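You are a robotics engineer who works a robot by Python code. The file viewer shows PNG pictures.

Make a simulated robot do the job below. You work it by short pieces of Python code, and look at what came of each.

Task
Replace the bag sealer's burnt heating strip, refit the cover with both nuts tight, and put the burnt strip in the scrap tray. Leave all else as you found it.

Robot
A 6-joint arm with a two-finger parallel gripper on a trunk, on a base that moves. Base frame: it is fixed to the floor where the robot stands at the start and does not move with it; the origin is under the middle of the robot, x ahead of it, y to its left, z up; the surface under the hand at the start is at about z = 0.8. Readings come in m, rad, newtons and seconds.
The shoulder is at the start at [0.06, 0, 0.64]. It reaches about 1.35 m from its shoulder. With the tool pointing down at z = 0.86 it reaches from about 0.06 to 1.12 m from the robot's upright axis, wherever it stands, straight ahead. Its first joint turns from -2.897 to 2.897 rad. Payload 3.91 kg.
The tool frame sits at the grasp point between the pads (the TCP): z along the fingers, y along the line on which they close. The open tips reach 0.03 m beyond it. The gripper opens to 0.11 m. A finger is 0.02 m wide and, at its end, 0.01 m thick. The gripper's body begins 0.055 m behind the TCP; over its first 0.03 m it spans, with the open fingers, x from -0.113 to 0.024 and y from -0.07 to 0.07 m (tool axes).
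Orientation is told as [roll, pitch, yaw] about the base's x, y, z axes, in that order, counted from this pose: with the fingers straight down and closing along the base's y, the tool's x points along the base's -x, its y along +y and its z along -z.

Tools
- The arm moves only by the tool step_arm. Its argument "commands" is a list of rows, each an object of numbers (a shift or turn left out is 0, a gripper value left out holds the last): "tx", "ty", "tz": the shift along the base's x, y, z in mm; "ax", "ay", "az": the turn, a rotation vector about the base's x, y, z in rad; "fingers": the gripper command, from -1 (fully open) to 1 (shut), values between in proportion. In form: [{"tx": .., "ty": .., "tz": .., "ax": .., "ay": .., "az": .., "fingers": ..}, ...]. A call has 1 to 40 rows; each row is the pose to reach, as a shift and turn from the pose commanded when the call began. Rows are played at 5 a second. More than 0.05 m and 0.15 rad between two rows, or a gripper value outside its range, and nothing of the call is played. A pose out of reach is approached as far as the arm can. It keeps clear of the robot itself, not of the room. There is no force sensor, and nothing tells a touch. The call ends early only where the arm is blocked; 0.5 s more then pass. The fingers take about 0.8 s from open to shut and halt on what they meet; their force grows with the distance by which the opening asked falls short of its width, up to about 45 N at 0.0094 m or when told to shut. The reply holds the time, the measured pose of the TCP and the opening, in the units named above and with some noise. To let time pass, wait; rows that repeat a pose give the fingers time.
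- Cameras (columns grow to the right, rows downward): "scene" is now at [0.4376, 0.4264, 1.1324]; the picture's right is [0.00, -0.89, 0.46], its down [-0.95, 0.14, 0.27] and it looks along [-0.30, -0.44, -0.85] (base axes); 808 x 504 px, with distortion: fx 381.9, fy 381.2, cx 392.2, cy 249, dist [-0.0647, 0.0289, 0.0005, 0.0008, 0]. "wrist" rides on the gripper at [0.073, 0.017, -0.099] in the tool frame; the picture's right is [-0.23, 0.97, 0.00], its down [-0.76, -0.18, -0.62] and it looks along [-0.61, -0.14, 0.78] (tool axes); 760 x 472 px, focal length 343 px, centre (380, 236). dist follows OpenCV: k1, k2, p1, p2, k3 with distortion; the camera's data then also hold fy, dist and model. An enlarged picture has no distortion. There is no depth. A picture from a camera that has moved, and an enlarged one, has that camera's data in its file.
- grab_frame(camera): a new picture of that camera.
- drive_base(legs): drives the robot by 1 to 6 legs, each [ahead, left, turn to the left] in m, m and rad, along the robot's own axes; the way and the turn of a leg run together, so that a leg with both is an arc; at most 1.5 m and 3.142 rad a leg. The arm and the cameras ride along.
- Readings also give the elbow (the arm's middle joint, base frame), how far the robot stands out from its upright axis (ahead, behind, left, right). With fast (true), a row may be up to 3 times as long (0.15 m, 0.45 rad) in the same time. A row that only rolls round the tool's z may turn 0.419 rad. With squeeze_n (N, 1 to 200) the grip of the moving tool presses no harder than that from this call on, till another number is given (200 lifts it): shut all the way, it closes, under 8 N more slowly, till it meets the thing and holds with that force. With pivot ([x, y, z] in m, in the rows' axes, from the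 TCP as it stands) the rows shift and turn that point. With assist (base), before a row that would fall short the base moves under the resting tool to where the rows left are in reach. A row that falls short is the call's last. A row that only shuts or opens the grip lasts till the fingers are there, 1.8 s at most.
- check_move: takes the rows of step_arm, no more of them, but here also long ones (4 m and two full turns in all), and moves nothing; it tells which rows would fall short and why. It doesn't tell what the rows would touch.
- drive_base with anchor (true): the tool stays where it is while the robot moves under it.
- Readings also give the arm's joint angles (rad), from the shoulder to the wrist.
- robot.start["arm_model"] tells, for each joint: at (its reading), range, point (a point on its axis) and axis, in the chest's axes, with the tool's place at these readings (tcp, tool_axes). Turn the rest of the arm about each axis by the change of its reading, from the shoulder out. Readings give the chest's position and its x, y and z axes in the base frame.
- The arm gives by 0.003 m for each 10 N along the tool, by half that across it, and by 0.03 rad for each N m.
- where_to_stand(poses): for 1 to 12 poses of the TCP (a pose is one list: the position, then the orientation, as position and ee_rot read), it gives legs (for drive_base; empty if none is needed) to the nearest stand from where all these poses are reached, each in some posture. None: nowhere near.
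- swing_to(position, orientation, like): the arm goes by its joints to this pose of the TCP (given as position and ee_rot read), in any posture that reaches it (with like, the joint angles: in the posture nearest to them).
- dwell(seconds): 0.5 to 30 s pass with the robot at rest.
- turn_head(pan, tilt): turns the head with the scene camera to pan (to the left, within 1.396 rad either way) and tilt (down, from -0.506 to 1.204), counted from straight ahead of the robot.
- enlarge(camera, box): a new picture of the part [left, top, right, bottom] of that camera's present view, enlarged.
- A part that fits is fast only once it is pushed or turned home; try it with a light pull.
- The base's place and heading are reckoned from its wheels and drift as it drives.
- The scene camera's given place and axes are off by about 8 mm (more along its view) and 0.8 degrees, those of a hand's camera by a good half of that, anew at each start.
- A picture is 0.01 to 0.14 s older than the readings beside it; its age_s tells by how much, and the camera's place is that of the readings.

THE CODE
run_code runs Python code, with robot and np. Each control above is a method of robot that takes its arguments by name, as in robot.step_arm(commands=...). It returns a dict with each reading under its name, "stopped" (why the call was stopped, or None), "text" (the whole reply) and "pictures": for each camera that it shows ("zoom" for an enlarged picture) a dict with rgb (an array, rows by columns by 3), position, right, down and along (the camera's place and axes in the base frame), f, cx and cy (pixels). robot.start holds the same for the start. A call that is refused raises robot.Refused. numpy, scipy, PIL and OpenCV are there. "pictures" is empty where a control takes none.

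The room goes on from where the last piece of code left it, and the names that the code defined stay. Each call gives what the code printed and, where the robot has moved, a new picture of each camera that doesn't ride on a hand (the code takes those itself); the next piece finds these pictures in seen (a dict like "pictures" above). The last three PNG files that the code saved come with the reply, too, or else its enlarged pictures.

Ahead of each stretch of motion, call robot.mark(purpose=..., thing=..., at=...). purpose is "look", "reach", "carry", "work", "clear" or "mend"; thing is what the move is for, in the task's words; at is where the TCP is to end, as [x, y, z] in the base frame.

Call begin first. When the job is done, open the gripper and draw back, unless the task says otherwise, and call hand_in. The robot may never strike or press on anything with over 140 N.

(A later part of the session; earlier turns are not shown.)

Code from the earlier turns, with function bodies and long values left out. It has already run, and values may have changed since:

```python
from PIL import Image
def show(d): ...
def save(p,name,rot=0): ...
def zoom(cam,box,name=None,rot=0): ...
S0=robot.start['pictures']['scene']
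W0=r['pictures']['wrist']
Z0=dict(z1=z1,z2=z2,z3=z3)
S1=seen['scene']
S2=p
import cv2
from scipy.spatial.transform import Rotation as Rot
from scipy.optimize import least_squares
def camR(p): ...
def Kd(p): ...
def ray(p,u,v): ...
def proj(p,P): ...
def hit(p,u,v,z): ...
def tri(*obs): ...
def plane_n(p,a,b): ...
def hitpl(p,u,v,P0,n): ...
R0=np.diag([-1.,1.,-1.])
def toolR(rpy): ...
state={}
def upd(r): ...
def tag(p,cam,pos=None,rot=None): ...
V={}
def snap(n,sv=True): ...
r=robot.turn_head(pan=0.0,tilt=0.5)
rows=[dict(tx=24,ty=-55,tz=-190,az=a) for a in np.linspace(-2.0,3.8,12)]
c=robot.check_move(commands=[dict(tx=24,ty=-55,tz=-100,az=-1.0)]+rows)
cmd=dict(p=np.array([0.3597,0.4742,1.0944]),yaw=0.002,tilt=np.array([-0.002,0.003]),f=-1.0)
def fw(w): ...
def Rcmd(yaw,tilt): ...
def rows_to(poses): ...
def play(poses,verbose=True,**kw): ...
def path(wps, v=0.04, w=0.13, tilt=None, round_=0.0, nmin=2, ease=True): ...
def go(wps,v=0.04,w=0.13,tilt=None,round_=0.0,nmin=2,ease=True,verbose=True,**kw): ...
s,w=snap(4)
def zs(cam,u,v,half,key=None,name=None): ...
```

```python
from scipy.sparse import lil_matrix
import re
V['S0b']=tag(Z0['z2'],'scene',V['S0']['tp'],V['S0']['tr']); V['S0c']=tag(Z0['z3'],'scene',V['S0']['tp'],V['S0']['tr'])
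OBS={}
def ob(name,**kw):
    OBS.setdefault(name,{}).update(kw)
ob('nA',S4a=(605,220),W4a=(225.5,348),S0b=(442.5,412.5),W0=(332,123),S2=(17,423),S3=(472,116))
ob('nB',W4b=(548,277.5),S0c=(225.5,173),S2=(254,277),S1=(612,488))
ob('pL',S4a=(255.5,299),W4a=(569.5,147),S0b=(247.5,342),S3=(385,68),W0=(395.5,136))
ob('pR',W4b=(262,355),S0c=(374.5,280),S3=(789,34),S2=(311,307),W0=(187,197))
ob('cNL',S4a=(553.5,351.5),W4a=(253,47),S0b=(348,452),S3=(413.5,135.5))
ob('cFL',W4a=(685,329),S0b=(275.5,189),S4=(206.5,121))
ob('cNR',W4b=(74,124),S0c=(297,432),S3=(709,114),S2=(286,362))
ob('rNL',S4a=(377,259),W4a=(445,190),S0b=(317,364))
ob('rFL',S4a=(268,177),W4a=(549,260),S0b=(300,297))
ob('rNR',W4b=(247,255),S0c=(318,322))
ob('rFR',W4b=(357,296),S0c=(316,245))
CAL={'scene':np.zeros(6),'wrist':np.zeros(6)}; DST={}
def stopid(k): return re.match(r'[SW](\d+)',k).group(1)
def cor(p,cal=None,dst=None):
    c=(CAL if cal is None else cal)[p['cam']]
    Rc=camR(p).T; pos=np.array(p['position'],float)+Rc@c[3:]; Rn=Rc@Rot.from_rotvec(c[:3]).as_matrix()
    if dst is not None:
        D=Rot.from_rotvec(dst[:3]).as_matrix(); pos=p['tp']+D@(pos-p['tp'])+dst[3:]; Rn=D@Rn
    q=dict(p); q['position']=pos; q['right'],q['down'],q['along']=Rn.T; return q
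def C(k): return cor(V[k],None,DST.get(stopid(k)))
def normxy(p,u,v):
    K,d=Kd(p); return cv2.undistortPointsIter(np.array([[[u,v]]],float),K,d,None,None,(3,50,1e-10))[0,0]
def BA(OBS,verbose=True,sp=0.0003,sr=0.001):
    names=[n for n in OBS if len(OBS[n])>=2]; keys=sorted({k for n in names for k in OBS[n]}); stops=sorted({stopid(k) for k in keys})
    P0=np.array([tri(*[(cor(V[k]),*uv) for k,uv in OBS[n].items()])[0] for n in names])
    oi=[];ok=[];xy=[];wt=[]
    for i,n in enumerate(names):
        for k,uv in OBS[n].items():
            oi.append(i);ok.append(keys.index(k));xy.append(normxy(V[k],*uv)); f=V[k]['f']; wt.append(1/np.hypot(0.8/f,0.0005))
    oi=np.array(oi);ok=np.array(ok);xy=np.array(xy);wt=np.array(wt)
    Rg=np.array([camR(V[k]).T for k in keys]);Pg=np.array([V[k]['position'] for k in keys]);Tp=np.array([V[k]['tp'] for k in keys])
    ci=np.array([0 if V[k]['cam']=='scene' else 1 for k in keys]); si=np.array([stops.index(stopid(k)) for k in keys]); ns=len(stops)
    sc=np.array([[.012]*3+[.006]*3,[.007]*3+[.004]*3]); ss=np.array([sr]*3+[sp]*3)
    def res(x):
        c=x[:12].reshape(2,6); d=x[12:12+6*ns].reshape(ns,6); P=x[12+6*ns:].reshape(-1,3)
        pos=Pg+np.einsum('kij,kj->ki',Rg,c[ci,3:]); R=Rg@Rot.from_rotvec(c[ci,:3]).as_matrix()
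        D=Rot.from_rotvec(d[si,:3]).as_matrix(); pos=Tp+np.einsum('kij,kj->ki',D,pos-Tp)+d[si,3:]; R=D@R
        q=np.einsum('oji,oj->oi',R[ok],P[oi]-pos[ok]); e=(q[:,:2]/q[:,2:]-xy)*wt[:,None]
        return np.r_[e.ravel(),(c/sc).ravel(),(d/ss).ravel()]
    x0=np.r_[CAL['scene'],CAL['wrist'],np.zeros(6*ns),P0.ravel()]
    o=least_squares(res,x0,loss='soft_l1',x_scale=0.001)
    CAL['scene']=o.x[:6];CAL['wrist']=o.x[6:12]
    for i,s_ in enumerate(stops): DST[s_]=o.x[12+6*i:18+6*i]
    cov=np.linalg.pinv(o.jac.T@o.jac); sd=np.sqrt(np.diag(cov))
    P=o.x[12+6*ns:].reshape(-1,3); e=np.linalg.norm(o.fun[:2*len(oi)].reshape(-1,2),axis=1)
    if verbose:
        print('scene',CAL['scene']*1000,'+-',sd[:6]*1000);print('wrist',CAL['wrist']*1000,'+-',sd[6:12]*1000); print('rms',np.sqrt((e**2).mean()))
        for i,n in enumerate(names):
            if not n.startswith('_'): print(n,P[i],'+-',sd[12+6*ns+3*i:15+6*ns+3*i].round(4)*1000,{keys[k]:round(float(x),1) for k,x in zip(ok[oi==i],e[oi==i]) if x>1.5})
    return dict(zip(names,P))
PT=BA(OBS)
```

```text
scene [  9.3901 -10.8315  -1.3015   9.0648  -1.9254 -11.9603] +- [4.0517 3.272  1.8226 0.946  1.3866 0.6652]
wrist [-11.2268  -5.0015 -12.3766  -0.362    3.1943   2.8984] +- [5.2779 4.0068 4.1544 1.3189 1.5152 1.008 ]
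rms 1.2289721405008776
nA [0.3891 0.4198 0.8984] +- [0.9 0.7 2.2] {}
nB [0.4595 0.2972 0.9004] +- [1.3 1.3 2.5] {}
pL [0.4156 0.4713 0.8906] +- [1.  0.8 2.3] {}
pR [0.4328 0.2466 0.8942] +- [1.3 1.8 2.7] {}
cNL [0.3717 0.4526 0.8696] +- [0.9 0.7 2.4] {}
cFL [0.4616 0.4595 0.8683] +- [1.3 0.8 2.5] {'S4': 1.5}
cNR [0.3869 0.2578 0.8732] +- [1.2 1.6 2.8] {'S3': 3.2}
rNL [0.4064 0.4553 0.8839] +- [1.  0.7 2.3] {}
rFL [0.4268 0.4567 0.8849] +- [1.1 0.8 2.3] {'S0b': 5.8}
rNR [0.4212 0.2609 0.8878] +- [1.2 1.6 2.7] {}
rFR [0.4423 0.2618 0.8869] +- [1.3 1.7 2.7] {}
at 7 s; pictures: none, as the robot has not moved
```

```python
def ortho(p,O,ex,ey,nx,ny,res,color=False):
    gx,gy=np.meshgrid(np.arange(nx),np.arange(ny))
    P=O+gx[...,None]*res*np.array(ex)+gy[...,None]*res*np.array(ey)
    Pf=P.reshape(-1,3); c=(Pf-p['position'])@camR(p).T
    uv=proj(p,Pf).reshape(ny,nx,2).astype(np.float32)
    H,W=p['rgb'].shape[:2]
    ok=((c[:,2]>0.01)&(np.hypot(c[:,0],c[:,1])<1.5*c[:,2])).reshape(ny,nx)&(uv[...,0]>2)&(uv[...,0]<W-3)&(uv[...,1]>2)&(uv[...,1]<H-3)
    im=p['rgb'] if color else cv2.cvtColor(p['rgb'],cv2.COLOR_RGB2GRAY)
    o=cv2.remap(im,uv[...,0],uv[...,1],cv2.INTER_CUBIC); o[~ok]=0
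    return o,ok
def plane_match(keys,O,ex,ey,nx,ny,res,pref,half=14,srch=14,thr=0.85,nmax=60):
    ims={k:ortho(C(k),O,ex,ey,nx,ny,res) for k in keys}; out={}; used=[]
    G={k:cv2.GaussianBlur(ims[k][0].astype(np.float32),(0,0),1.2) for k in keys}
    M={k:cv2.erode(ims[k][1].astype(np.uint8),np.ones((2*half+3,2*half+3),np.uint8),borderValue=0) for k in keys}
    for k in keys:
        pts=cv2.goodFeaturesToTrack(G[k],nmax,0.01,half*1.3,mask=M[k],blockSize=9)
        if pts is None: continue
        for x,y in pts[:,0].astype(int):
            if any(abs(x-a)<half and abs(y-b)<half for a,b in used): continue
            m=half+srch
            if x<m or y<m or x>=nx-m or y>=ny-m: continue
            T=G[k][y-half:y+half+1,x-half:x+half+1]; o={k:(x,y)}
            for k2 in keys:
                if k2==k or not M[k2][y,x]: continue
                R=cv2.matchTemplate(G[k2][y-m:y+m+1,x-m:x+m+1],T,cv2.TM_CCOEFF_NORMED)
                j,i=np.unravel_index(R.argmax(),R.shape)
                if R[j,i]<thr or min(i,j)==0 or max(i,j)==R.shape[0]-1: continue
                Hs=-np.array([[R[j,i+1]-2*R[j,i]+R[j,i-1],(R[j+1,i+1]-R[j+1,i-1]-R[j-1,i+1]+R[j-1,i-1])/4],[0,R[j+1,i]-2*R[j,i]+R[j-1,i]]]); Hs[1,0]=Hs[0,1]
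                ev=np.linalg.eigvalsh(Hs)
                if ev[0]<0.012: continue
                dd=np.linalg.solve(Hs,[(R[j,i+1]-R[j,i-1])/2,(R[j+1,i]-R[j-1,i])/2])
                o[k2]=(x+i-srch+dd[0],y+j-srch+dd[1])
            if len({(kk[0],stopid(kk)) for kk in o})>=2:
                used.append((x,y)); out['_%s%d'%(pref,len(out))]={kk:tuple(proj(C(kk),O+a*res*np.array(ex)+b*res*np.array(ey))) for kk,(a,b) in o.items()}
    return out,ims
# card plane from three corner points seen twice
cardpts=[tri((C('S0'),403,50),(C('S2'),266,214))]
n1=plane_n(C('S1'),(184,76),(277,425)); n2=plane_n(C('S1'),(511,79),(444,409)); up=np.cross(n1,n2); up/=np.linalg.norm(up); up*=np.sign(up[2])
h1=plane_n(C('S1'),(0,73),(776,86)); h2=plane_n(C('S1'),(105,438),(590,396)); hd=np.cross(h1,h2); hd/=np.linalg.norm(hd)
cc=tri((C('S1'),444,409),(C('S0'),242,50),(C('S2'),95,211),(C('W0'),345,193))
print(up,hd,cc)
Oc=cc[0]+hd*0.30+up*0.29
mc,ims=plane_match(['S1','S2','W0','W4','S4','S0'],Oc,-hd,-up,660,440,0.0007,'c')
print(len(mc))
Image.fromarray(np.vstack([np.hstack([ims[k][0] for k in ks]) for ks in (['S1','S2'],['W0','W4'],['S4','S0'])])).save('z1.png')
mf,ims=plane_match(['S0','S3','S4','W4','W0','S2'],np.array([0.45,1.2,0.]),[0,-1,0],[-1,0,0],700,500,0.003,'f',srch=8,thr=0.8)
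print(len(mf))
Image.fromarray(np.vstack([np.hstack([ims[k][0] for k in ks]) for ks in (['S0','S3'],['S4','W4'])])).save('z2.png')
```

```text
[0.5117 0.0486 0.8578] [-0.0874  0.9962  0.0013] (array([0.5064, 0.3855, 0.8174]), array([0.003 , 0.0015, 0.001 , 0.0039]))
53
18
at 7 s; pictures: z1.png, z2.png
```

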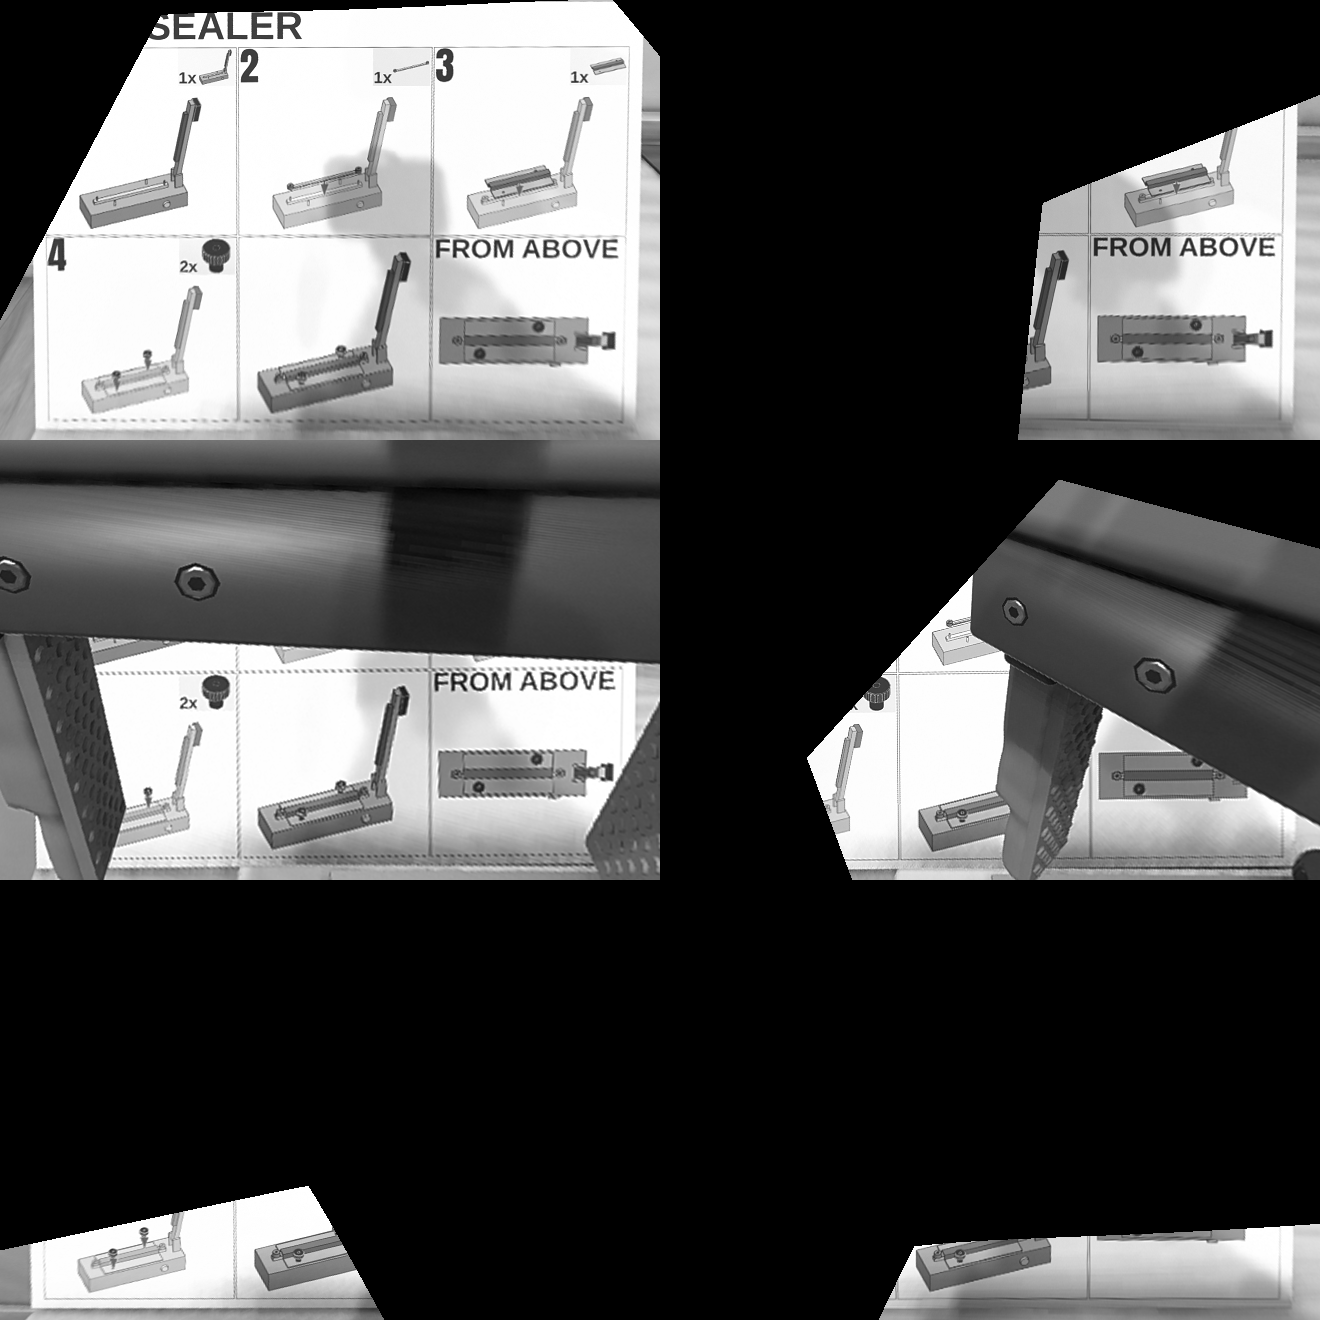

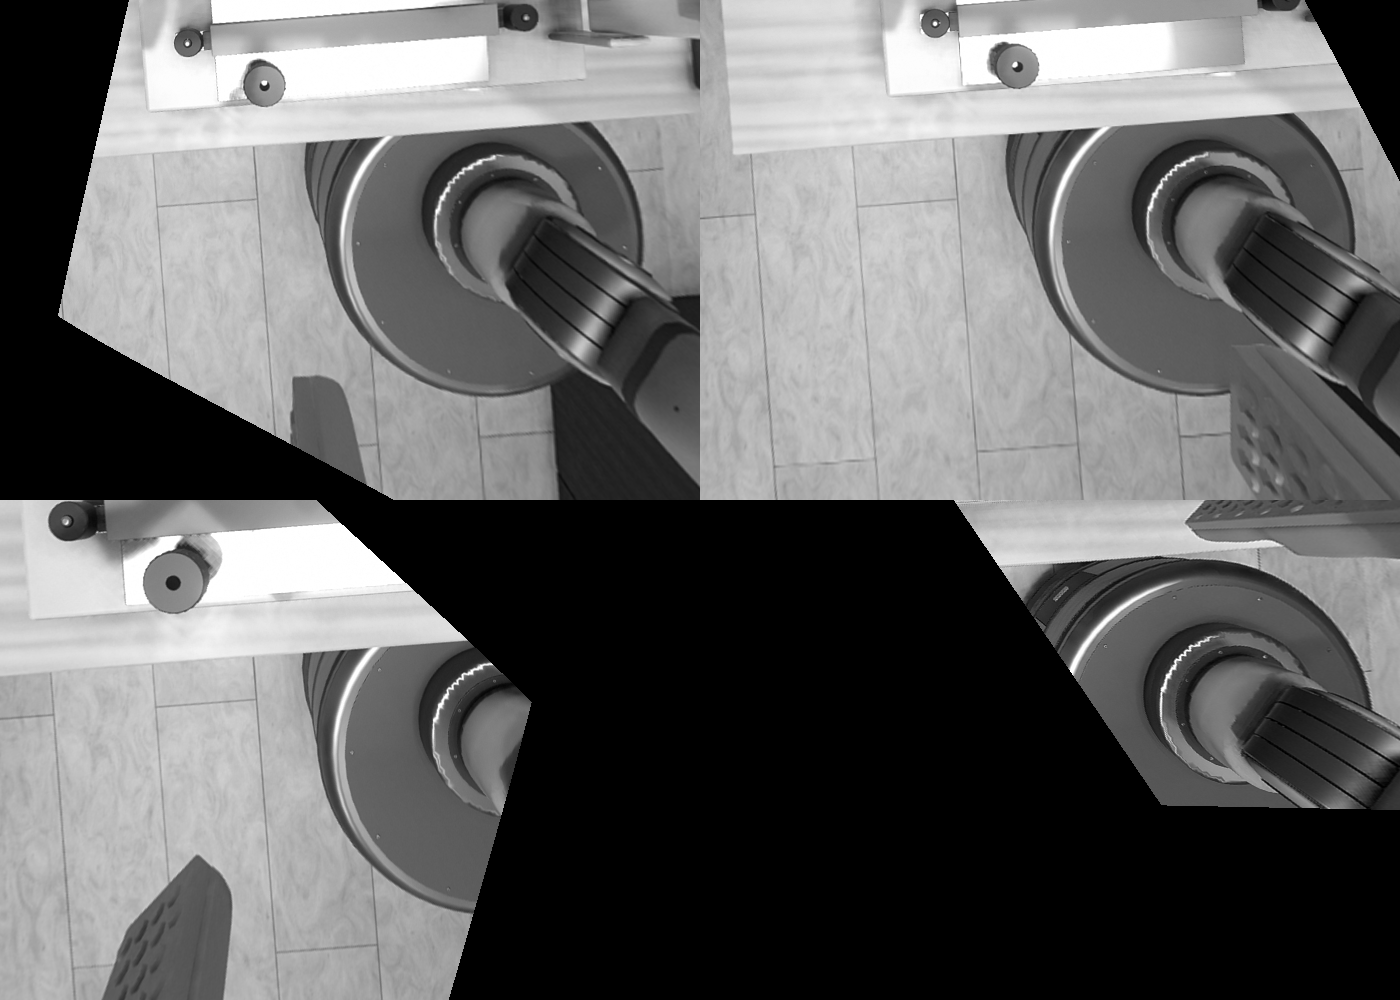

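```python
good={}
for n,o in mf.items():
    k,uv=next(iter(o.items())); P=hit(C(k),*uv,0.0)
    if P[1]>0.25 and P[0]<0.05: good[n]=o
print(len(good))
OBS.update(mc); OBS.update(good)
del OBS['rFL']['S0b']
def prune(OBS,PT,thr=1.5):
    nd=0
    for n in list(OBS):
        if n.startswith('_') and n in PT:
            e={k:np.linalg.norm(proj(C(k),PT[n])-uv)*380/V[k]['f'] for k,uv in OBS[n].items()}
            k=max(e,key=e.get)
            if e[k]>thr:
                del OBS[n][k]; nd+=1
                if len(OBS[n])<2: del OBS[n]
    return nd
PT=BA(OBS,False); print(prune(OBS,PT)); PT=BA(OBS)
for k,v in DST.items(): print(k,v*1000)
```

```text
10
1
scene [  9.0963 -11.7415  -0.8338   8.7437  -3.5742 -11.6864] +- [2.3977 1.7881 1.2767 0.5592 0.9315 0.5782]
wrist [-9.3866 -1.053  -7.5963 -1.0371  3.1132  3.0717] +- [2.9738 1.9572 2.4139 0.7926 1.1688 0.57  ]
rms 0.49967110005859416
nA [0.39   0.4199 0.8955] +- [0.6 0.5 1.9] {'W0': 1.8}
nB [0.4608 0.2961 0.8976] +- [0.9 1.1 2. ] {}
pL [0.4169 0.4718 0.8878] +- [0.7 0.5 1.9] {}
pR [0.4339 0.2449 0.8908] +- [0.9 1.5 2.1] {'W0': 2.9}
cNL [0.3725 0.4531 0.8664] +- [0.6 0.5 2.1] {}
cFL [0.4633 0.4599 0.8656] +- [0.9 0.6 2.2] {'S0b': 1.9}
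cNR [0.3875 0.2564 0.8695] +- [0.8 1.4 2.2] {'S3': 3.4}
rNL [0.4075 0.4557 0.8809] +- [0.7 0.5 2. ] {}
rFL [0.4281 0.4571 0.8821] +- [0.7 0.5 2. ] {}
rNR [0.4221 0.2594 0.8844] +- [0.8 1.4 2.1] {}
rFR [0.4435 0.2603 0.8836] +- [0.9 1.4 2.1] {}
0 [ 0.0245 -0.0065  0.1189  0.1756 -0.1812 -0.0282]
1 [-0.054  -0.4023  0.4399  0.0352  0.0672  0.2665]
2 [-0.5107 -0.1193 -0.0266  0.0292 -0.1341  0.0126]
3 [ 0.0368  0.3004 -0.762  -0.2069  0.0835  0.0345]
4 [ 0.2187  0.1225  0.1074 -0.0457  0.1463 -0.3175]
at 7 s; pictures: none, as the robot has not moved
```

```python
def T2W(p,Pt): return p['tp']+np.atleast_2d(Pt)@toolR(p['tr']).T
def W2T(p,Pw): return ((np.atleast_2d(Pw)-p['tp'])@toolR(p['tr'])).squeeze()
def draw(k,polys,col=(0,255,0),im=None,tool=False,closed=True):
    p=cor(V[k]) if tool else C(k)
    im=p['rgb'].copy() if im is None else im
    for P in polys:
        P=T2W(p,P) if tool else np.atleast_2d(P)
        uv=np.atleast_2d(proj(p,P))
        if len(uv)==1: cv2.drawMarker(im,tuple(int(round(a)) for a in uv[0]),col,cv2.MARKER_CROSS,9,1)
        else: cv2.polylines(im,[np.round(uv*16).astype(np.int32)],closed,col,1,cv2.LINE_AA,4)
    return im
def fing(w):
    o=[]
    for s_ in (1,-1):
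        o.append(np.array([[-.01,s_*w/2,0],[-.01,s_*w/2,.03],[.01,s_*w/2,.03],[.01,s_*w/2,0]]))
        o.append(np.array([[-.01,s_*w/2,.03],[-.01,s_*(w/2+.01),.03],[.01,s_*(w/2+.01),.03],[.01,s_*w/2,.03]]))
    return o
Image.fromarray(np.hstack([draw(k,fing(0.08),tool=True) for k in ('S4fl','S4fr')])).save('z1.png')
Image.fromarray(np.hstack([draw(k,fing(0.08),tool=True) for k in ('W4fl','W4fr')])).save('z2.png')
```

```text
at 7 s; pictures: z1.png, z2.png
```

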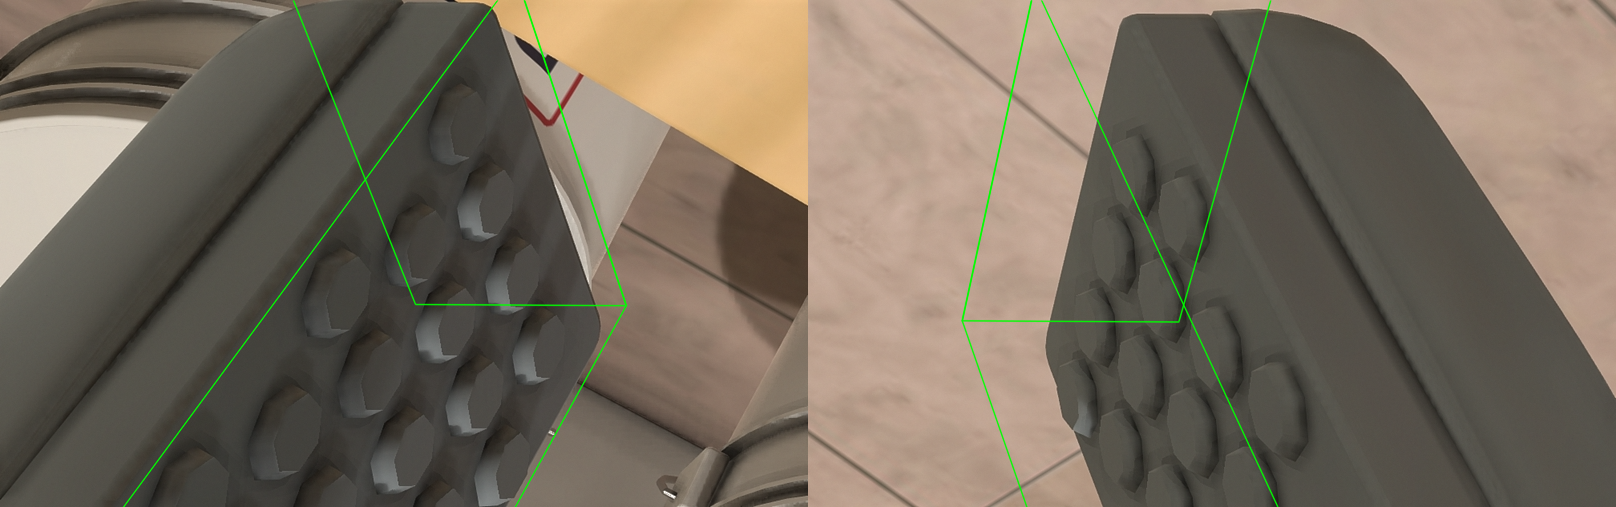

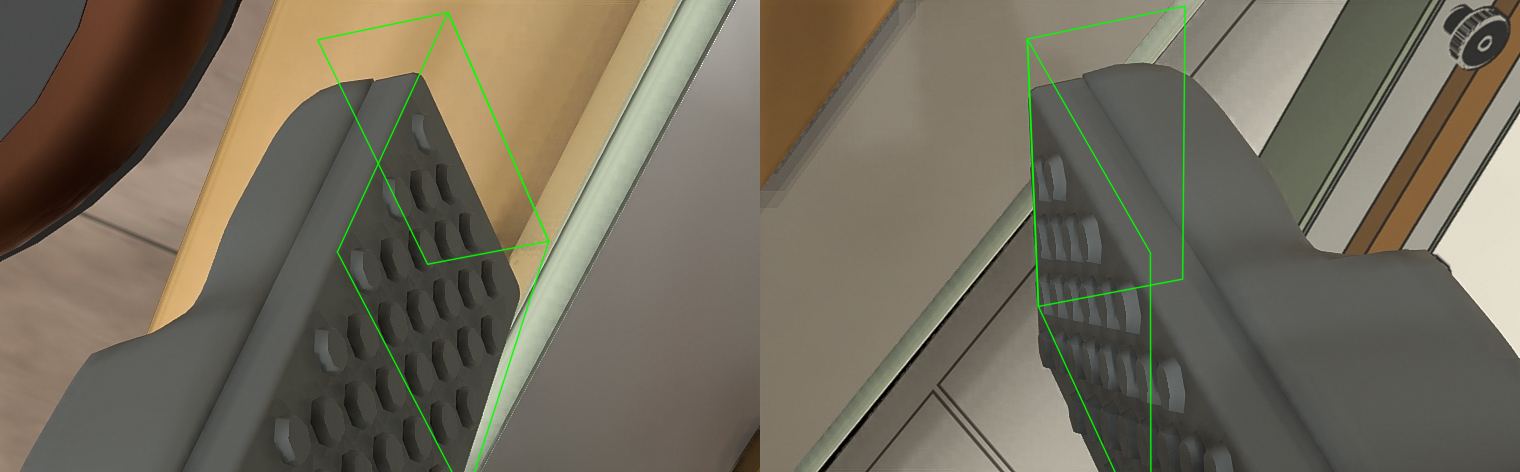

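```python
FT=[('S4fl',(492,5),'W4fr',(279,360)),('S4fl',(601,325),'W4fr',(270,90)),('S4fr',(315,15),'W4fl',(520,292)),('S4fr',(237,343),'W4fl',(418,72))]
def tips():
    for a,ua,b,ub in FT:
        P,e=tri((cor(V[a]),*ua),(cor(V[b]),*ub)); print(W2T(V[a],P)*1000,e*1000)
tips()
print(tri((C('S4'),273,389),(C('S3'),199,204)), tri((C('S4'),84,278),(C('S1'),95,445)))
```

```text
[-11.8118  38.8595  26.0359] [0.2846 0.2846]
[ 7.8604 39.3866 27.0091] [0.0821 0.0821]
[-11.6943 -42.1415  26.2259] [0.0641 0.0641]
[  7.5642 -42.4191  26.6411] [0.0404 0.0404]
(array([0.2962, 0.6528, 0.7986]), array([0.0007, 0.0007])) (array([0.4773, 0.6622, 0.8045]), array([0.0003, 0.0003]))
at 7 s; pictures: none, as the robot has not moved
```

```python
go([(0.390,0.420,0.95,-1.8,fw(0.05))])
s,w=snap(5,False)
u=proj(cor(V['S5']),PT['nA']); zs('scene',u[0],u[1],200,'S5a','z1.png')
u=proj(cor(V['W5']),PT['nA']); zs('wrist',u[0],u[1],130,'W5a','z2.png')
save(w,'w.png')
```

```text
t 9.9 pos [0.3868 0.418  0.9509] err mm [-3.2 -2.   0.9] rot [-0.001 -0.009 -1.801] cmdyaw -1.800 grip 0.0499 q [-0.908 -0.099  0.     1.895 -0.002  1.353  2.71 ]
at 10 s; pictures: scene, z1.png, z2.png, w.png
```

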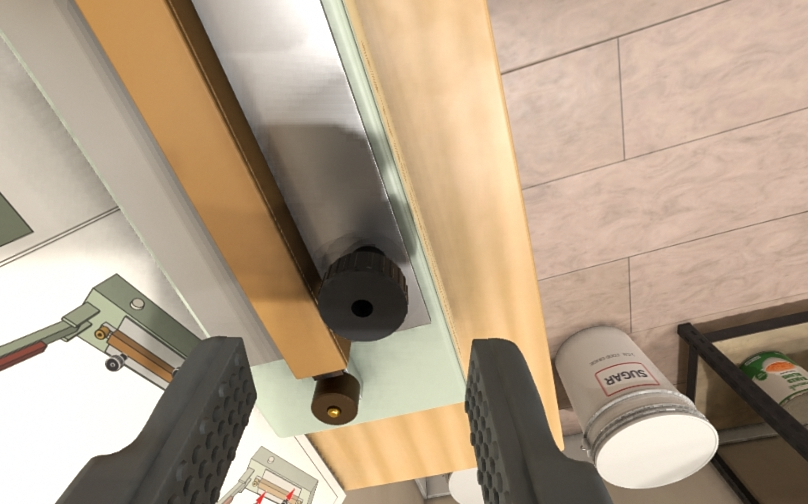

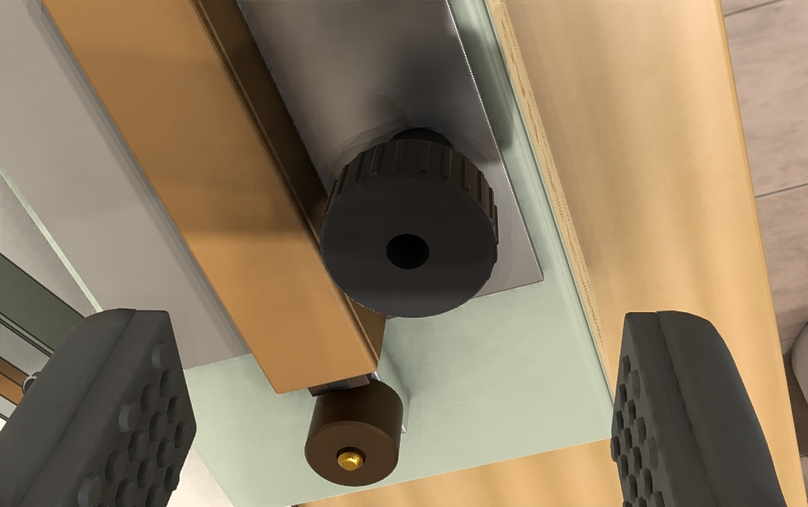

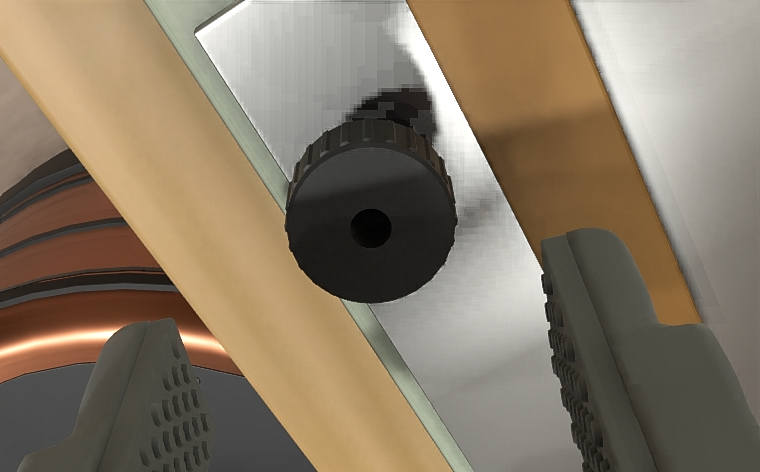

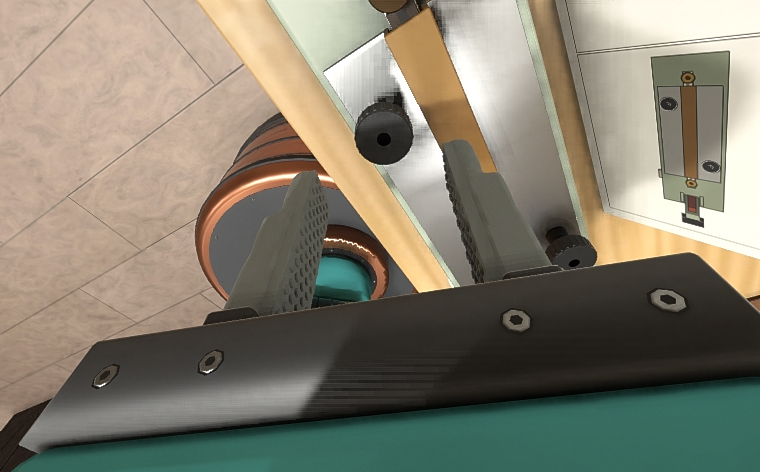

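```python
for k in ('W0','W4','W5','S3','S4','S5'): print(k,W2T(V[k],V[k]['position'])*1000, (camR(V[k])@toolR(V[k]['tr']))[2])
ob('nA',S5a=(407.5,251),W5a=(370.5,228)); ob('pL',S5a=(350,461.5)); ob('cNL',S5a=(543,280),W5a=(194,35)); ob('rFL',S5a=(276,393)); ob('rNL',S5a=(377,370)); ob('nB',W5=(574,263.5))
del OBS['cNR']['S3']; del OBS['pR']['W0']; del OBS['nA']['W0']
FOBS=[] # (view,uv,sx,sy)
for (a,ua,b,ub),(sx,sy) in zip(FT,[(-1,1),(1,1),(-1,-1),(1,-1)]):
    FOBS+= [(a,ua,sx,sy),(b,ub,sx,sy)]
FOBS+=[('S5a',(168,311),-1,1),('S5a',(197,427),1,1),('S5a',(625,313),-1,-1),('S5a',(611,434),1,-1),('W5a',(541,240),1,1),('W5a',(173,318),1,-1),('W5a',(214,442),-1,-1)]
FP=np.array([0.0097,0.0008,0.028])
def BA(OBS,verbose=True,sp=0.0003,sr=0.001,only=None):
    names=[n for n in OBS if len(OBS[n])>=2]; keys=sorted({k for n in names for k in OBS[n]}); stops=sorted({stopid(k) for k in keys})
    P0=np.array([tri(*[(C(k),*uv) for k,uv in OBS[n].items()])[0] for n in names])
    oi=[];ok=[];xy=[];wt=[]
    for i,n in enumerate(names):
        for k,uv in OBS[n].items():
            oi.append(i);ok.append(keys.index(k));xy.append(normxy(V[k],*uv)); f=V[k]['f']; wt.append(1/np.hypot((0.5 if n[0]=='_' else 0.8)/f,0.0004))
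    oi=np.array(oi);ok=np.array(ok);xy=np.array(xy);wt=np.array(wt)
    Rg=np.array([camR(V[k]).T for k in keys]);Pg=np.array([V[k]['position'] for k in keys]);Tp=np.array([V[k]['tp'] for k in keys])
    ci=np.array([0 if V[k]['cam']=='scene' else 1 for k in keys]); si=np.array([stops.index(stopid(k)) for k in keys]); ns=len(stops)
    fR=np.array([toolR(V[k]['tr']).T@camR(V[k]).T for k,_,_,_ in FOBS]); fP=np.array([W2T(V[k],V[k]['position']) for k,_,_,_ in FOBS])
    fci=np.array([0 if k[0]=='S' else 1 for k,_,_,_ in FOBS]); fxy=np.array([normxy(V[k],*uv) for k,uv,_,_ in FOBS]); fs=np.array([(a,b) for _,_,a,b in FOBS]); fg=np.array([V[k]['grip'] for k,_,_,_ in FOBS])
    sc=np.array([[.012]*3+[.008]*3,[.007]*3+[.004]*3]); ss=np.array([sr]*3+[sp]*3); n0=15+6*ns
    def res(x):
        c=x[:12].reshape(2,6); fp=x[12:15]; d=x[15:n0].reshape(ns,6); P=x[n0:].reshape(-1,3)
        Rc=Rot.from_rotvec(c[:,:3]).as_matrix()
        pos=Pg+np.einsum('kij,kj->ki',Rg,c[ci,3:]); R=Rg@Rc[ci]
        D=Rot.from_rotvec(d[si,:3]).as_matrix(); pos=Tp+np.einsum('kij,kj->ki',D,pos-Tp)+d[si,3:]; R=D@R
        q=np.einsum('oji,oj->oi',R[ok],P[oi]-pos[ok]); e=(q[:,:2]/q[:,2:]-xy)*wt[:,None]
        F=np.stack([fs[:,0]*fp[0],fs[:,1]*(fg/2+fp[1]),np.full(len(fg),fp[2])],1)
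        q=np.einsum('oji,oj->oi',fR@Rc[fci],F-fP-np.einsum('kij,kj->ki',fR,c[fci,3:])); ef=(q[:,:2]/q[:,2:]-fxy)/0.003
        return np.r_[e.ravel(),ef.ravel(),(c/sc).ravel(),(d/ss).ravel(),(fp[2]-0.0295)/0.002]
    x0=np.r_[CAL['scene'],CAL['wrist'],FP,np.concatenate([DST.get(s_,np.zeros(6)) for s_ in stops]),P0.ravel()]
    o=least_squares(res,x0,loss='soft_l1',x_scale=0.001,max_nfev=30)
    CAL['scene']=o.x[:6];CAL['wrist']=o.x[6:12]; FP[:]=o.x[12:15]
    for i,s_ in enumerate(stops): DST[s_]=o.x[15+6*i:21+6*i]
    cov=np.linalg.pinv(o.jac.T@o.jac); sd=np.sqrt(np.diag(cov))
    P=o.x[n0:].reshape(-1,3); e=np.linalg.norm(o.fun[:2*len(oi)].reshape(-1,2),axis=1)
    if verbose:
        print('scene',CAL['scene']*1000,'+-',sd[:6]*1000);print('wrist',CAL['wrist']*1000,'+-',sd[6:12]*1000); print('rms',np.sqrt((e**2).mean()),'finger',FP*1000,np.abs(o.fun[2*len(oi):2*len(oi)+2*len(fg)]).max())
        for i,n in enumerate(names):
            if not n.startswith('_') and (only is None or n in only): print(n,P[i],'+-',sd[n0+3*i:n0+3+3*i].round(4)*1000,{keys[k]:round(float(x),1) for k,x in zip(ok[oi==i],e[oi==i]) if x>2})
    return dict(zip(names,P))
PT=BA(OBS,False)
cp=np.array([PT[n] for n in PT if n.startswith('_c')]); cm=np.median(cp,0); cn=np.linalg.svd(cp-cp.mean(0))[2][2]; print(cm,cn)
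hd=np.cross(cn,[0,0,1]); hd/=np.linalg.norm(hd); hd*=np.sign(hd[1]); up=np.cross(cn,hd); up*=np.sign(up[2])
Oc=Oc-cn*((Oc-cp.mean(0))@cn)
for n in [n for n in OBS if n[0]=='_']: del OBS[n]
mc,ims=plane_match(['S1','S2','W0','W4','S4','S0','S5','W5'],Oc,-hd,-up,660,440,0.0007,'c',srch=8)
mf,ims=plane_match(['S0','S3','S4','S5','W5','W0'],np.array([0.45,1.3,0.]),[0,-1,0],[-1,0,0],340,500,0.003,'f',srch=6,thr=0.75)
good={n:o for n,o in mf.items() if hit(C(next(iter(o))),*next(iter(o.values())),0.0)[0]<0.1}
print(len(mc),len(good)); OBS.update(mc); OBS.update(good)
PT=BA(OBS,False); print(prune(OBS,PT,1.0)); PT=BA(OBS)
for k,v in DST.items(): print(k,v*1000)
tips()
```

```text
W0 [ 75.2618  16.5534 -98.308 ] [-0.6079 -0.1413  0.7813]
W4 [ 71.6372  16.2334 -99.7432] [-0.6072 -0.1423  0.7817]
W5 [ 73.366   17.8324 -98.5822] [-0.607  -0.1432  0.7817]
S3 [-58.3107  -0.6757 -29.4738] [0.4769 0.0014 0.879 ]
S4 [-59.7803  -0.2756 -29.8018] [ 0.479  -0.0017  0.8778]
S5 [-58.3785   0.9551 -29.7768] [ 0.4787 -0.0006  0.878 ]
[0.5485 0.3857 0.9051] [ 0.8586  0.0751 -0.5072]
61 16
6
scene [ 10.7609 -11.8291  -2.5881   8.0305  -2.8721 -11.9711] +- [1.1406 0.9611 1.2687 0.2618 0.6036 0.4273]
wrist [-7.3783  1.5055 -2.4205 -1.1244  2.8032  2.3943] +- [1.5762 1.1403 1.3366 0.3039 0.6388 0.4328]
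rms 0.8267162843041853 finger [ 9.944   0.8036 26.6848] 7.378355499231715
nA [0.3899 0.4208 0.8947] +- [0.4 0.4 1. ] {'W5a': 7.4}
nB [0.461  0.2962 0.896 ] +- [0.6 0.7 1.2] {'W5': 2.8}
pL [0.4169 0.4729 0.8876] +- [0.5 0.3 1. ] {}
pR [0.434  0.2442 0.8888] +- [0.6 1.  1.2] {}
cNL [0.3723 0.4542 0.8658] +- [0.4 0.3 1.1] {'W5a': 4.1}
cFL [0.4634 0.4611 0.8656] +- [0.6 0.4 1.2] {'S0b': 2.6}
cNR [0.3873 0.2563 0.8674] +- [0.5 1.  1.3] {}
rNL [0.4075 0.4568 0.8806] +- [0.5 0.3 1. ] {}
rFL [0.4284 0.4581 0.8812] +- [0.5 0.4 1.1] {'S4a': 3.2, 'S5a': 2.6}
rNR [0.4222 0.259  0.8824] +- [0.6 1.  1.3] {}
rFR [0.4436 0.26   0.8817] +- [0.6 1.  1.3] {}
0 [-0.3479 -0.0896 -1.1899  0.6386 -0.0431 -0.0111]
1 [ 1.5227 -0.9511  0.9446  0.2971  0.1616  0.1758]
2 [-0.3428 -2.2257 -0.9806  0.1603 -0.1071  0.1774]
3 [ 0.2022  0.6635 -0.1286 -0.1126  0.1843 -0.017 ]
4 [-0.2359  0.4581  0.4413 -0.3615  0.0813 -0.3946]
5 [ 0.0034 -0.0149  1.6383 -1.0189 -0.3751 -0.0379]
[-11.2098  39.5476  25.6824] [0.1697 0.1697]
[ 8.4901 40.0902 26.671 ] [0.0159 0.0159]
[-10.8728 -41.6852  26.3594] [0.0012 0.0012]
[  8.4249 -41.9162  26.7096] [0.048 0.048]
at 10 s; pictures: none, as the robot has not moved
```

```python
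for k in V: print(k,V[k]['position'],W2T(V[k],V[k]['position'])*1000,V[k]['along'],V[k]['age_s'])
for i in range(3):
    for c in ('scene','wrist'):
        r=robot.grab_frame(camera=c); p=r['pictures'][c]; print(c,p['position'],p['along'],p['age_s'],[k for k in r])
c=robot.check_move(commands=[dict(tz=-1)]); print(c)
```

```text
S0 [0.4376 0.4264 1.1324] [-77.8913 -47.9317 -37.7381] [-0.3015 -0.4353 -0.8483] 0.046
W0 [0.2845 0.4907 1.1933] [ 75.2618  16.5534 -98.308 ] [ 0.6058 -0.1416 -0.7828] 0.029
S1 [0.5064 0.4653 1.1414] [-146.7416   -9.1878  -47.0222] [ 0.3884 -0.0945 -0.9166] 0.05
S2 [0.4709 0.4054 1.1509] [-111.0936  -69.0354  -56.2956] [ 0.0161 -0.6837 -0.7296] 0.048
S3 [0.4181 0.4737 1.1237] [-58.3107  -0.6757 -29.4738] [-0.4795 -0.0013 -0.8775] 0.05
W3 [0.2847 0.4909 1.193 ] [ 75.2619  16.6532 -98.4082] [ 0.605  -0.1424 -0.7833] 0.033
S4 [0.4219 0.387  1.0416] [-59.7803  -0.2756 -29.8018] [-0.3469  0.324  -0.8802] 0.029
W4 [0.337  0.4891 1.1109] [ 71.6372  16.2334 -99.7432] [ 0.3491 -0.5212 -0.7788] 0.046
S4a [0.4219 0.387  1.0416] [-59.7803  -0.2756 -29.8018] [-0.3469  0.324  -0.8802] 0.029
W4a [0.337  0.4891 1.1109] [ 71.6372  16.2334 -99.7432] [ 0.3491 -0.5212 -0.7788] 0.046
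W4b [0.337  0.4891 1.1109] [ 71.6372  16.2334 -99.7432] [ 0.3491 -0.5212 -0.7788] 0.046
S4fl [0.4219 0.387  1.0416] [-59.7803  -0.2756 -29.8018] [-0.3469  0.324  -0.8802] 0.029
S4fr [0.4219 0.387  1.0416] [-59.7803  -0.2756 -29.8018] [-0.3469  0.324  -0.8802] 0.029
W4fl [0.337  0.4891 1.1109] [ 71.6372  16.2334 -99.7432] [ 0.3491 -0.5212 -0.7788] 0.046
W4fr [0.337  0.4891 1.1109] [ 71.6372  16.2334 -99.7432] [ 0.3491 -0.5212 -0.7788] 0.046
S0b [0.4376 0.4264 1.1324] [-77.8913 -47.9317 -37.7381] [-0.3015 -0.4353 -0.8483] 0.046
S0c [0.4376 0.4264 1.1324] [-77.8913 -47.9317 -37.7381] [-0.3015 -0.4353 -0.8483] 0.046
S5 [0.3745 0.3612 0.9812] [-58.3785   0.9551 -29.7768] [ 0.106   0.4587 -0.8823] 0.031
W5 [0.4212 0.4862 1.0488] [ 73.366   17.8324 -98.5822] [-0.2803 -0.5649 -0.776 ] 0.048
S5a [0.3745 0.3612 0.9812] [-58.3785   0.9551 -29.7768] [ 0.106   0.4587 -0.8823] 0.031
W5a [0.4212 0.4862 1.0488] [ 73.366   17.8324 -98.5822] [-0.2803 -0.5649 -0.776 ] 0.048
scene [0.3745 0.3612 0.9812] [ 0.106   0.4587 -0.8823] 0.031 ['stopped', 'text', 'taken', 'pictures']
wrist [0.4212 0.4862 1.0488] [-0.2803 -0.5649 -0.776 ] 0.048 ['stopped', 'text', 'taken', 'pictures']
scene [0.3745 0.3612 0.9812] [ 0.106   0.4587 -0.8823] 0.031 ['stopped', 'text', 'taken', 'pictures']
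wrist [0.4212 0.4862 1.0488] [-0.2803 -0.5649 -0.776 ] 0.048 ['stopped', 'text', 'taken', 'pictures']
scene [0.3745 0.3612 0.9812] [ 0.106   0.4587 -0.8823] 0.031 ['stopped', 'text', 'taken', 'pictures']
wrist [0.4212 0.4862 1.0488] [-0.2803 -0.5649 -0.776 ] 0.048 ['stopped', 'text', 'taken', 'pictures']
{'stopped': None, 'text': 'every row is in reach', 'every row is in reach': '', 'pictures': {}}
at 10 s; pictures: scene
```

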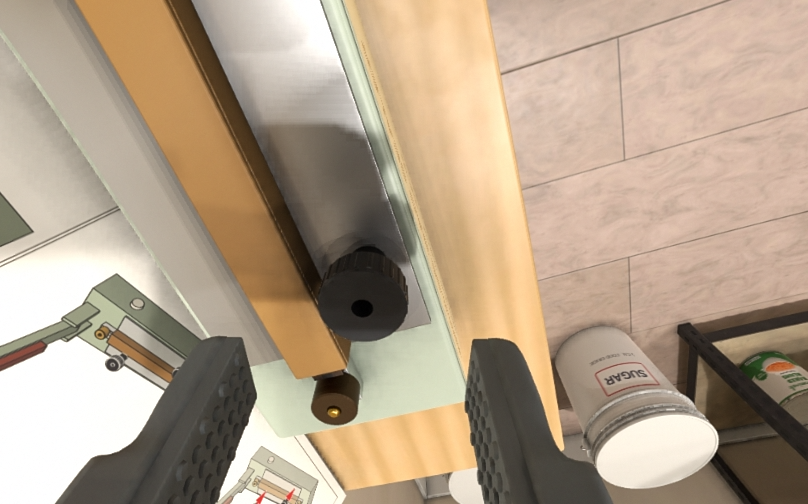

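```python
# rigid rig model
for k in V:
    n=int(stopid(k)); V[k]['stop']=0 if n<=3 else n; V[k]['mount']='w' if k[0]=='W' else 's%d'%min(n,3)
STOP={0:dict(p=V['S3']['tp'],r=V['S3']['tr'],cp=np.array([0.3597,0.4742,1.0944]),cy=0.002),4:dict(p=V['S4']['tp'],r=V['S4']['tr'],cp=np.array([0.380,0.428,1.01]),cy=-0.75),5:dict(p=V['S5']['tp'],r=V['S5']['tr'],cp=np.array([0.39,0.42,0.95]),cy=-1.8)}
for s_ in STOP.values(): s_['P']=s_['p'].copy(); s_['R']=toolR(s_['r'])
NOM={}
for m in ('w','s0','s1','s2','s3'):
    ks=[k for k in V if V[k]['mount']==m and k[1:].isdigit() and k!='W3']
    NOM[m]=(np.mean([W2T(V[k],V[k]['position']) for k in ks],0),Rot.from_matrix([toolR(V[k]['tr']).T@camR(V[k]).T for k in ks]).mean().as_matrix())
NOM['w']=(np.array([0.073,0.017,-0.099]),NOM['w'][1])
MT={}
for m in NOM:
    c=CAL['wrist' if m=='w' else 'scene']; MT[m]=(NOM[m][0]+NOM[m][1]@c[3:],NOM[m][1]@Rot.from_rotvec(c[:3]).as_matrix())
def CT(k):
    q=dict(V[k]); t,R=MT[q['mount']]; q['position']=t; q['right'],q['down'],q['along']=R.T; return q
def C(k):
    q=dict(V[k]); t,R=MT[q['mount']]; s_=STOP[q['stop']]; q['position']=s_['P']+s_['R']@t; q['right'],q['down'],q['along']=(s_['R']@R).T; return q
def BA(OBS,verbose=True,only=None,sp=0.001,sr=0.002):
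    names=[n for n in OBS if len(OBS[n])>=2]; keys=sorted({k for n in names for k in OBS[n]}); stops=sorted({V[k]['stop'] for k in keys}); ms=list(MT)
    P0=np.array([tri(*[(C(k),*uv) for k,uv in OBS[n].items()])[0] for n in names])
    oi=[];ok=[];xy=[];wt=[]
    for i,n in enumerate(names):
        for k,uv in OBS[n].items():
            oi.append(i);ok.append(keys.index(k));xy.append(normxy(V[k],*uv)); f=V[k]['f']; wt.append(1/np.hypot((0.4 if n[0]=='_' else 0.8)/f,0.0004))
    oi=np.array(oi);ok=np.array(ok);xy=np.array(xy);wt=np.array(wt)
    mi=np.array([ms.index(V[k]['mount']) for k in keys]); si=np.array([stops.index(V[k]['stop']) for k in keys]); ns=len(stops); nm=len(ms)
    Nt=np.array([NOM[m][0] for m in ms]); NR=np.array([NOM[m][1] for m in ms]); isw=np.array([m=='w' for m in ms])
    Sp=np.array([STOP[s_]['p'] for s_ in stops]); SR=np.array([toolR(STOP[s_]['r']) for s_ in stops])
    fm=np.array([ms.index(V[k]['mount']) for k,_,_,_ in FOBS]); fxy=np.array([normxy(V[k],*uv) for k,uv,_,_ in FOBS]); fs=np.array([(a,b) for _,_,a,b in FOBS]); fg=np.array([V[k]['grip'] for k,_,_,_ in FOBS])
    a=6*nm; n0=a+3+6*ns
    def unpack(x):
        c=x[:a].reshape(nm,6); d=x[a+3:n0].reshape(ns,6)
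        return c,d,Nt+np.einsum('kij,kj->ki',NR,c[:,3:]),NR@Rot.from_rotvec(c[:,:3]).as_matrix(),Sp+d[:,3:],Rot.from_rotvec(d[:,:3]).as_matrix()@SR
    def res(x):
        c,d,mt,mR,tp,tR=unpack(x); fp=x[a:a+3]; P=x[n0:].reshape(-1,3)
        pos=tp[si]+np.einsum('kij,kj->ki',tR[si],mt[mi]); R=tR[si]@mR[mi]
        q=np.einsum('oji,oj->oi',R[ok],P[oi]-pos[ok]); e=(q[:,:2]/q[:,2:]-xy)*wt[:,None]
        F=np.stack([fs[:,0]*fp[0],fs[:,1]*(fg/2+fp[1]),np.full(len(fg),fp[2])],1)
        q=np.einsum('oji,oj->oi',mR[fm],F-mt[fm]); ef=(q[:,:2]/q[:,2:]-fxy)/0.003
        cs=c[~isw].mean(0)
        return np.r_[e.ravel(),ef.ravel(),(c[isw]/([.007]*3+[.004]*3)).ravel(),cs/([.012]*3+[.008]*3),((c[~isw]-cs)/([.002]*3+[.001]*3)).ravel(),(d/([sr]*3+[sp]*3)).ravel(),(fp[2]-0.0295)/0.002]
    c0=np.array([np.r_[Rot.from_matrix(NOM[m][1].T@MT[m][1]).as_rotvec(),NOM[m][1].T@(MT[m][0]-NOM[m][0])] for m in ms])
    d0=np.array([np.r_[Rot.from_matrix(STOP[s_]['R']@toolR(STOP[s_]['r']).T).as_rotvec(),STOP[s_]['P']-STOP[s_]['p']] for s_ in stops])
    o=least_squares(res,np.r_[c0.ravel(),FP,d0.ravel(),P0.ravel()],loss='soft_l1',x_scale=0.001,max_nfev=30)
    c,d,mt,mR,tp,tR=unpack(o.x); FP[:]=o.x[a:a+3]
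    for i,m in enumerate(ms): MT[m]=(mt[i],mR[i])
    for i,s_ in enumerate(stops): STOP[s_]['P']=tp[i]; STOP[s_]['R']=tR[i]
    sd=np.sqrt(np.diag(np.linalg.pinv(o.jac.T@o.jac))); P=o.x[n0:].reshape(-1,3); e=np.linalg.norm(o.fun[:2*len(oi)].reshape(-1,2),axis=1)
    if verbose:
        for i,m in enumerate(ms): print(m,(c[i]*1000).round(1),'+-',(sd[6*i:6*i+6]*1000).round(1))
        print('rms',np.sqrt((e**2).mean()),'finger',FP*1000,np.abs(o.fun[2*len(oi):2*len(oi)+2*len(fg)]).max())
        for i,s_ in enumerate(stops):
            S=STOP[s_]; print('stop',s_,'true-read',(d[i]*1000).round(1),'true-cmd',((S['P']-S['cp'])*1000).round(1),(Rot.from_matrix(S['R']@toolR([0,0,S['cy']]).T).as_rotvec()*1000).round(1))
        for i,n in enumerate(names):
            if not n.startswith('_') and (only is None or n in only): print(n,P[i],'+-',sd[n0+3*i:n0+3+3*i].round(4)*1000,{keys[k]:round(float(x),1) for k,x in zip(ok[oi==i],e[oi==i]) if x>2})
    return dict(zip(names,P))
OBS.update(mc); OBS.update(good)
PT=BA(OBS,False); print(prune(OBS,PT,1.0)); PT=BA(OBS)
def triT(*o): 
    P,e=tri(*[(CT(k),u,v) for k,u,v in o]); return (P*1000).round(2),(e*1000).round(2)
print('nA tool',triT(('S5a',407.5,251),('W5a',370.5,228)))
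for a_,ua,b_,ub in FT: print(triT((a_,*ua),(b_,*ub)))
```

```text
0
w [-2.8  0.8 -1.4 -1.1  2.6  3.4] +- [2.1 1.8 2.  0.3 0.9 1. ]
s0 [ 11.2 -12.   -1.9   7.3  -4.  -10.8] +- [2.  1.8 2.  0.7 0.9 1. ]
s1 [ 11.  -14.2  -2.    7.6  -3.8 -10.5] +- [2.5 1.9 2.2 0.7 1.1 1.2]
s2 [ 11.5 -13.   -1.    7.8  -3.8 -11.1] +- [2.3 2.2 2.3 0.9 1.  1. ]
s3 [ 11.8 -14.1  -1.3   8.2  -3.7 -10. ] +- [1.8 1.8 1.9 0.3 0.8 1. ]
rms 0.706673300329039 finger [ 9.6054  1.0567 28.9021] 4.790340063228056
stop 0 true-read [ 0.5 -1.1 -3.6 -0.1  0.4  0.3] true-cmd [-0.1  0.4  0.3] [-1.5  1.9 -3.6]
stop 4 true-read [-1.1  0.9  1.2  0.  -0.9  0.2] true-cmd [-1.4 -0.9  1.7] [-3.8 -3.5 -1.8]
stop 5 true-read [ 0.4  0.2  0.7  0.1  0.3 -0.6] true-cmd [-3.1 -1.7  0.3] [-8.1  3.2 -0.3]
nA [0.39   0.4212 0.892 ] +- [0.6 0.8 2.1] {'S5a': 2.1, 'W5a': 5.6}
nB [0.4612 0.2958 0.8929] +- [1.  1.4 2.1] {}
pL [0.4173 0.4736 0.8845] +- [0.7 0.8 2.1] {}
pR [0.4339 0.2435 0.8853] +- [1.  1.8 2.2] {}
cNL [0.3724 0.4549 0.8627] +- [0.7 0.8 2.2] {'W4a': 2.1, 'S5a': 2.8, 'W5a': 3.3}
cFL [0.4642 0.4617 0.8623] +- [1.  0.8 2.3] {'S0b': 2.4}
cNR [0.3869 0.2559 0.8639] +- [0.8 1.7 2.4] {}
rNL [0.4078 0.4574 0.8775] +- [0.7 0.8 2.2] {}
rFL [0.4288 0.4587 0.8781] +- [0.8 0.8 2.2] {'S4a': 3.0, 'W4a': 2.3, 'S5a': 2.8}
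rNR [0.422  0.2586 0.8791] +- [0.9 1.7 2.3] {}
rFR [0.4436 0.2595 0.8783] +- [1.  1.7 2.3] {}
nA tool (array([ 4.15,  2.18, 58.36]), array([0.55, 0.55]))
(array([-10.21,  40.32,  28.19]), array([0.3, 0.3]))
(array([ 9.53, 40.95, 29.2 ]), array([0.15, 0.15]))
(array([ -9.61, -41.18,  28.94]), array([0.07, 0.07]))
(array([  9.72, -41.36,  29.33]), array([0.08, 0.08]))
at 10 s; pictures: none, as the robot has not moved
```

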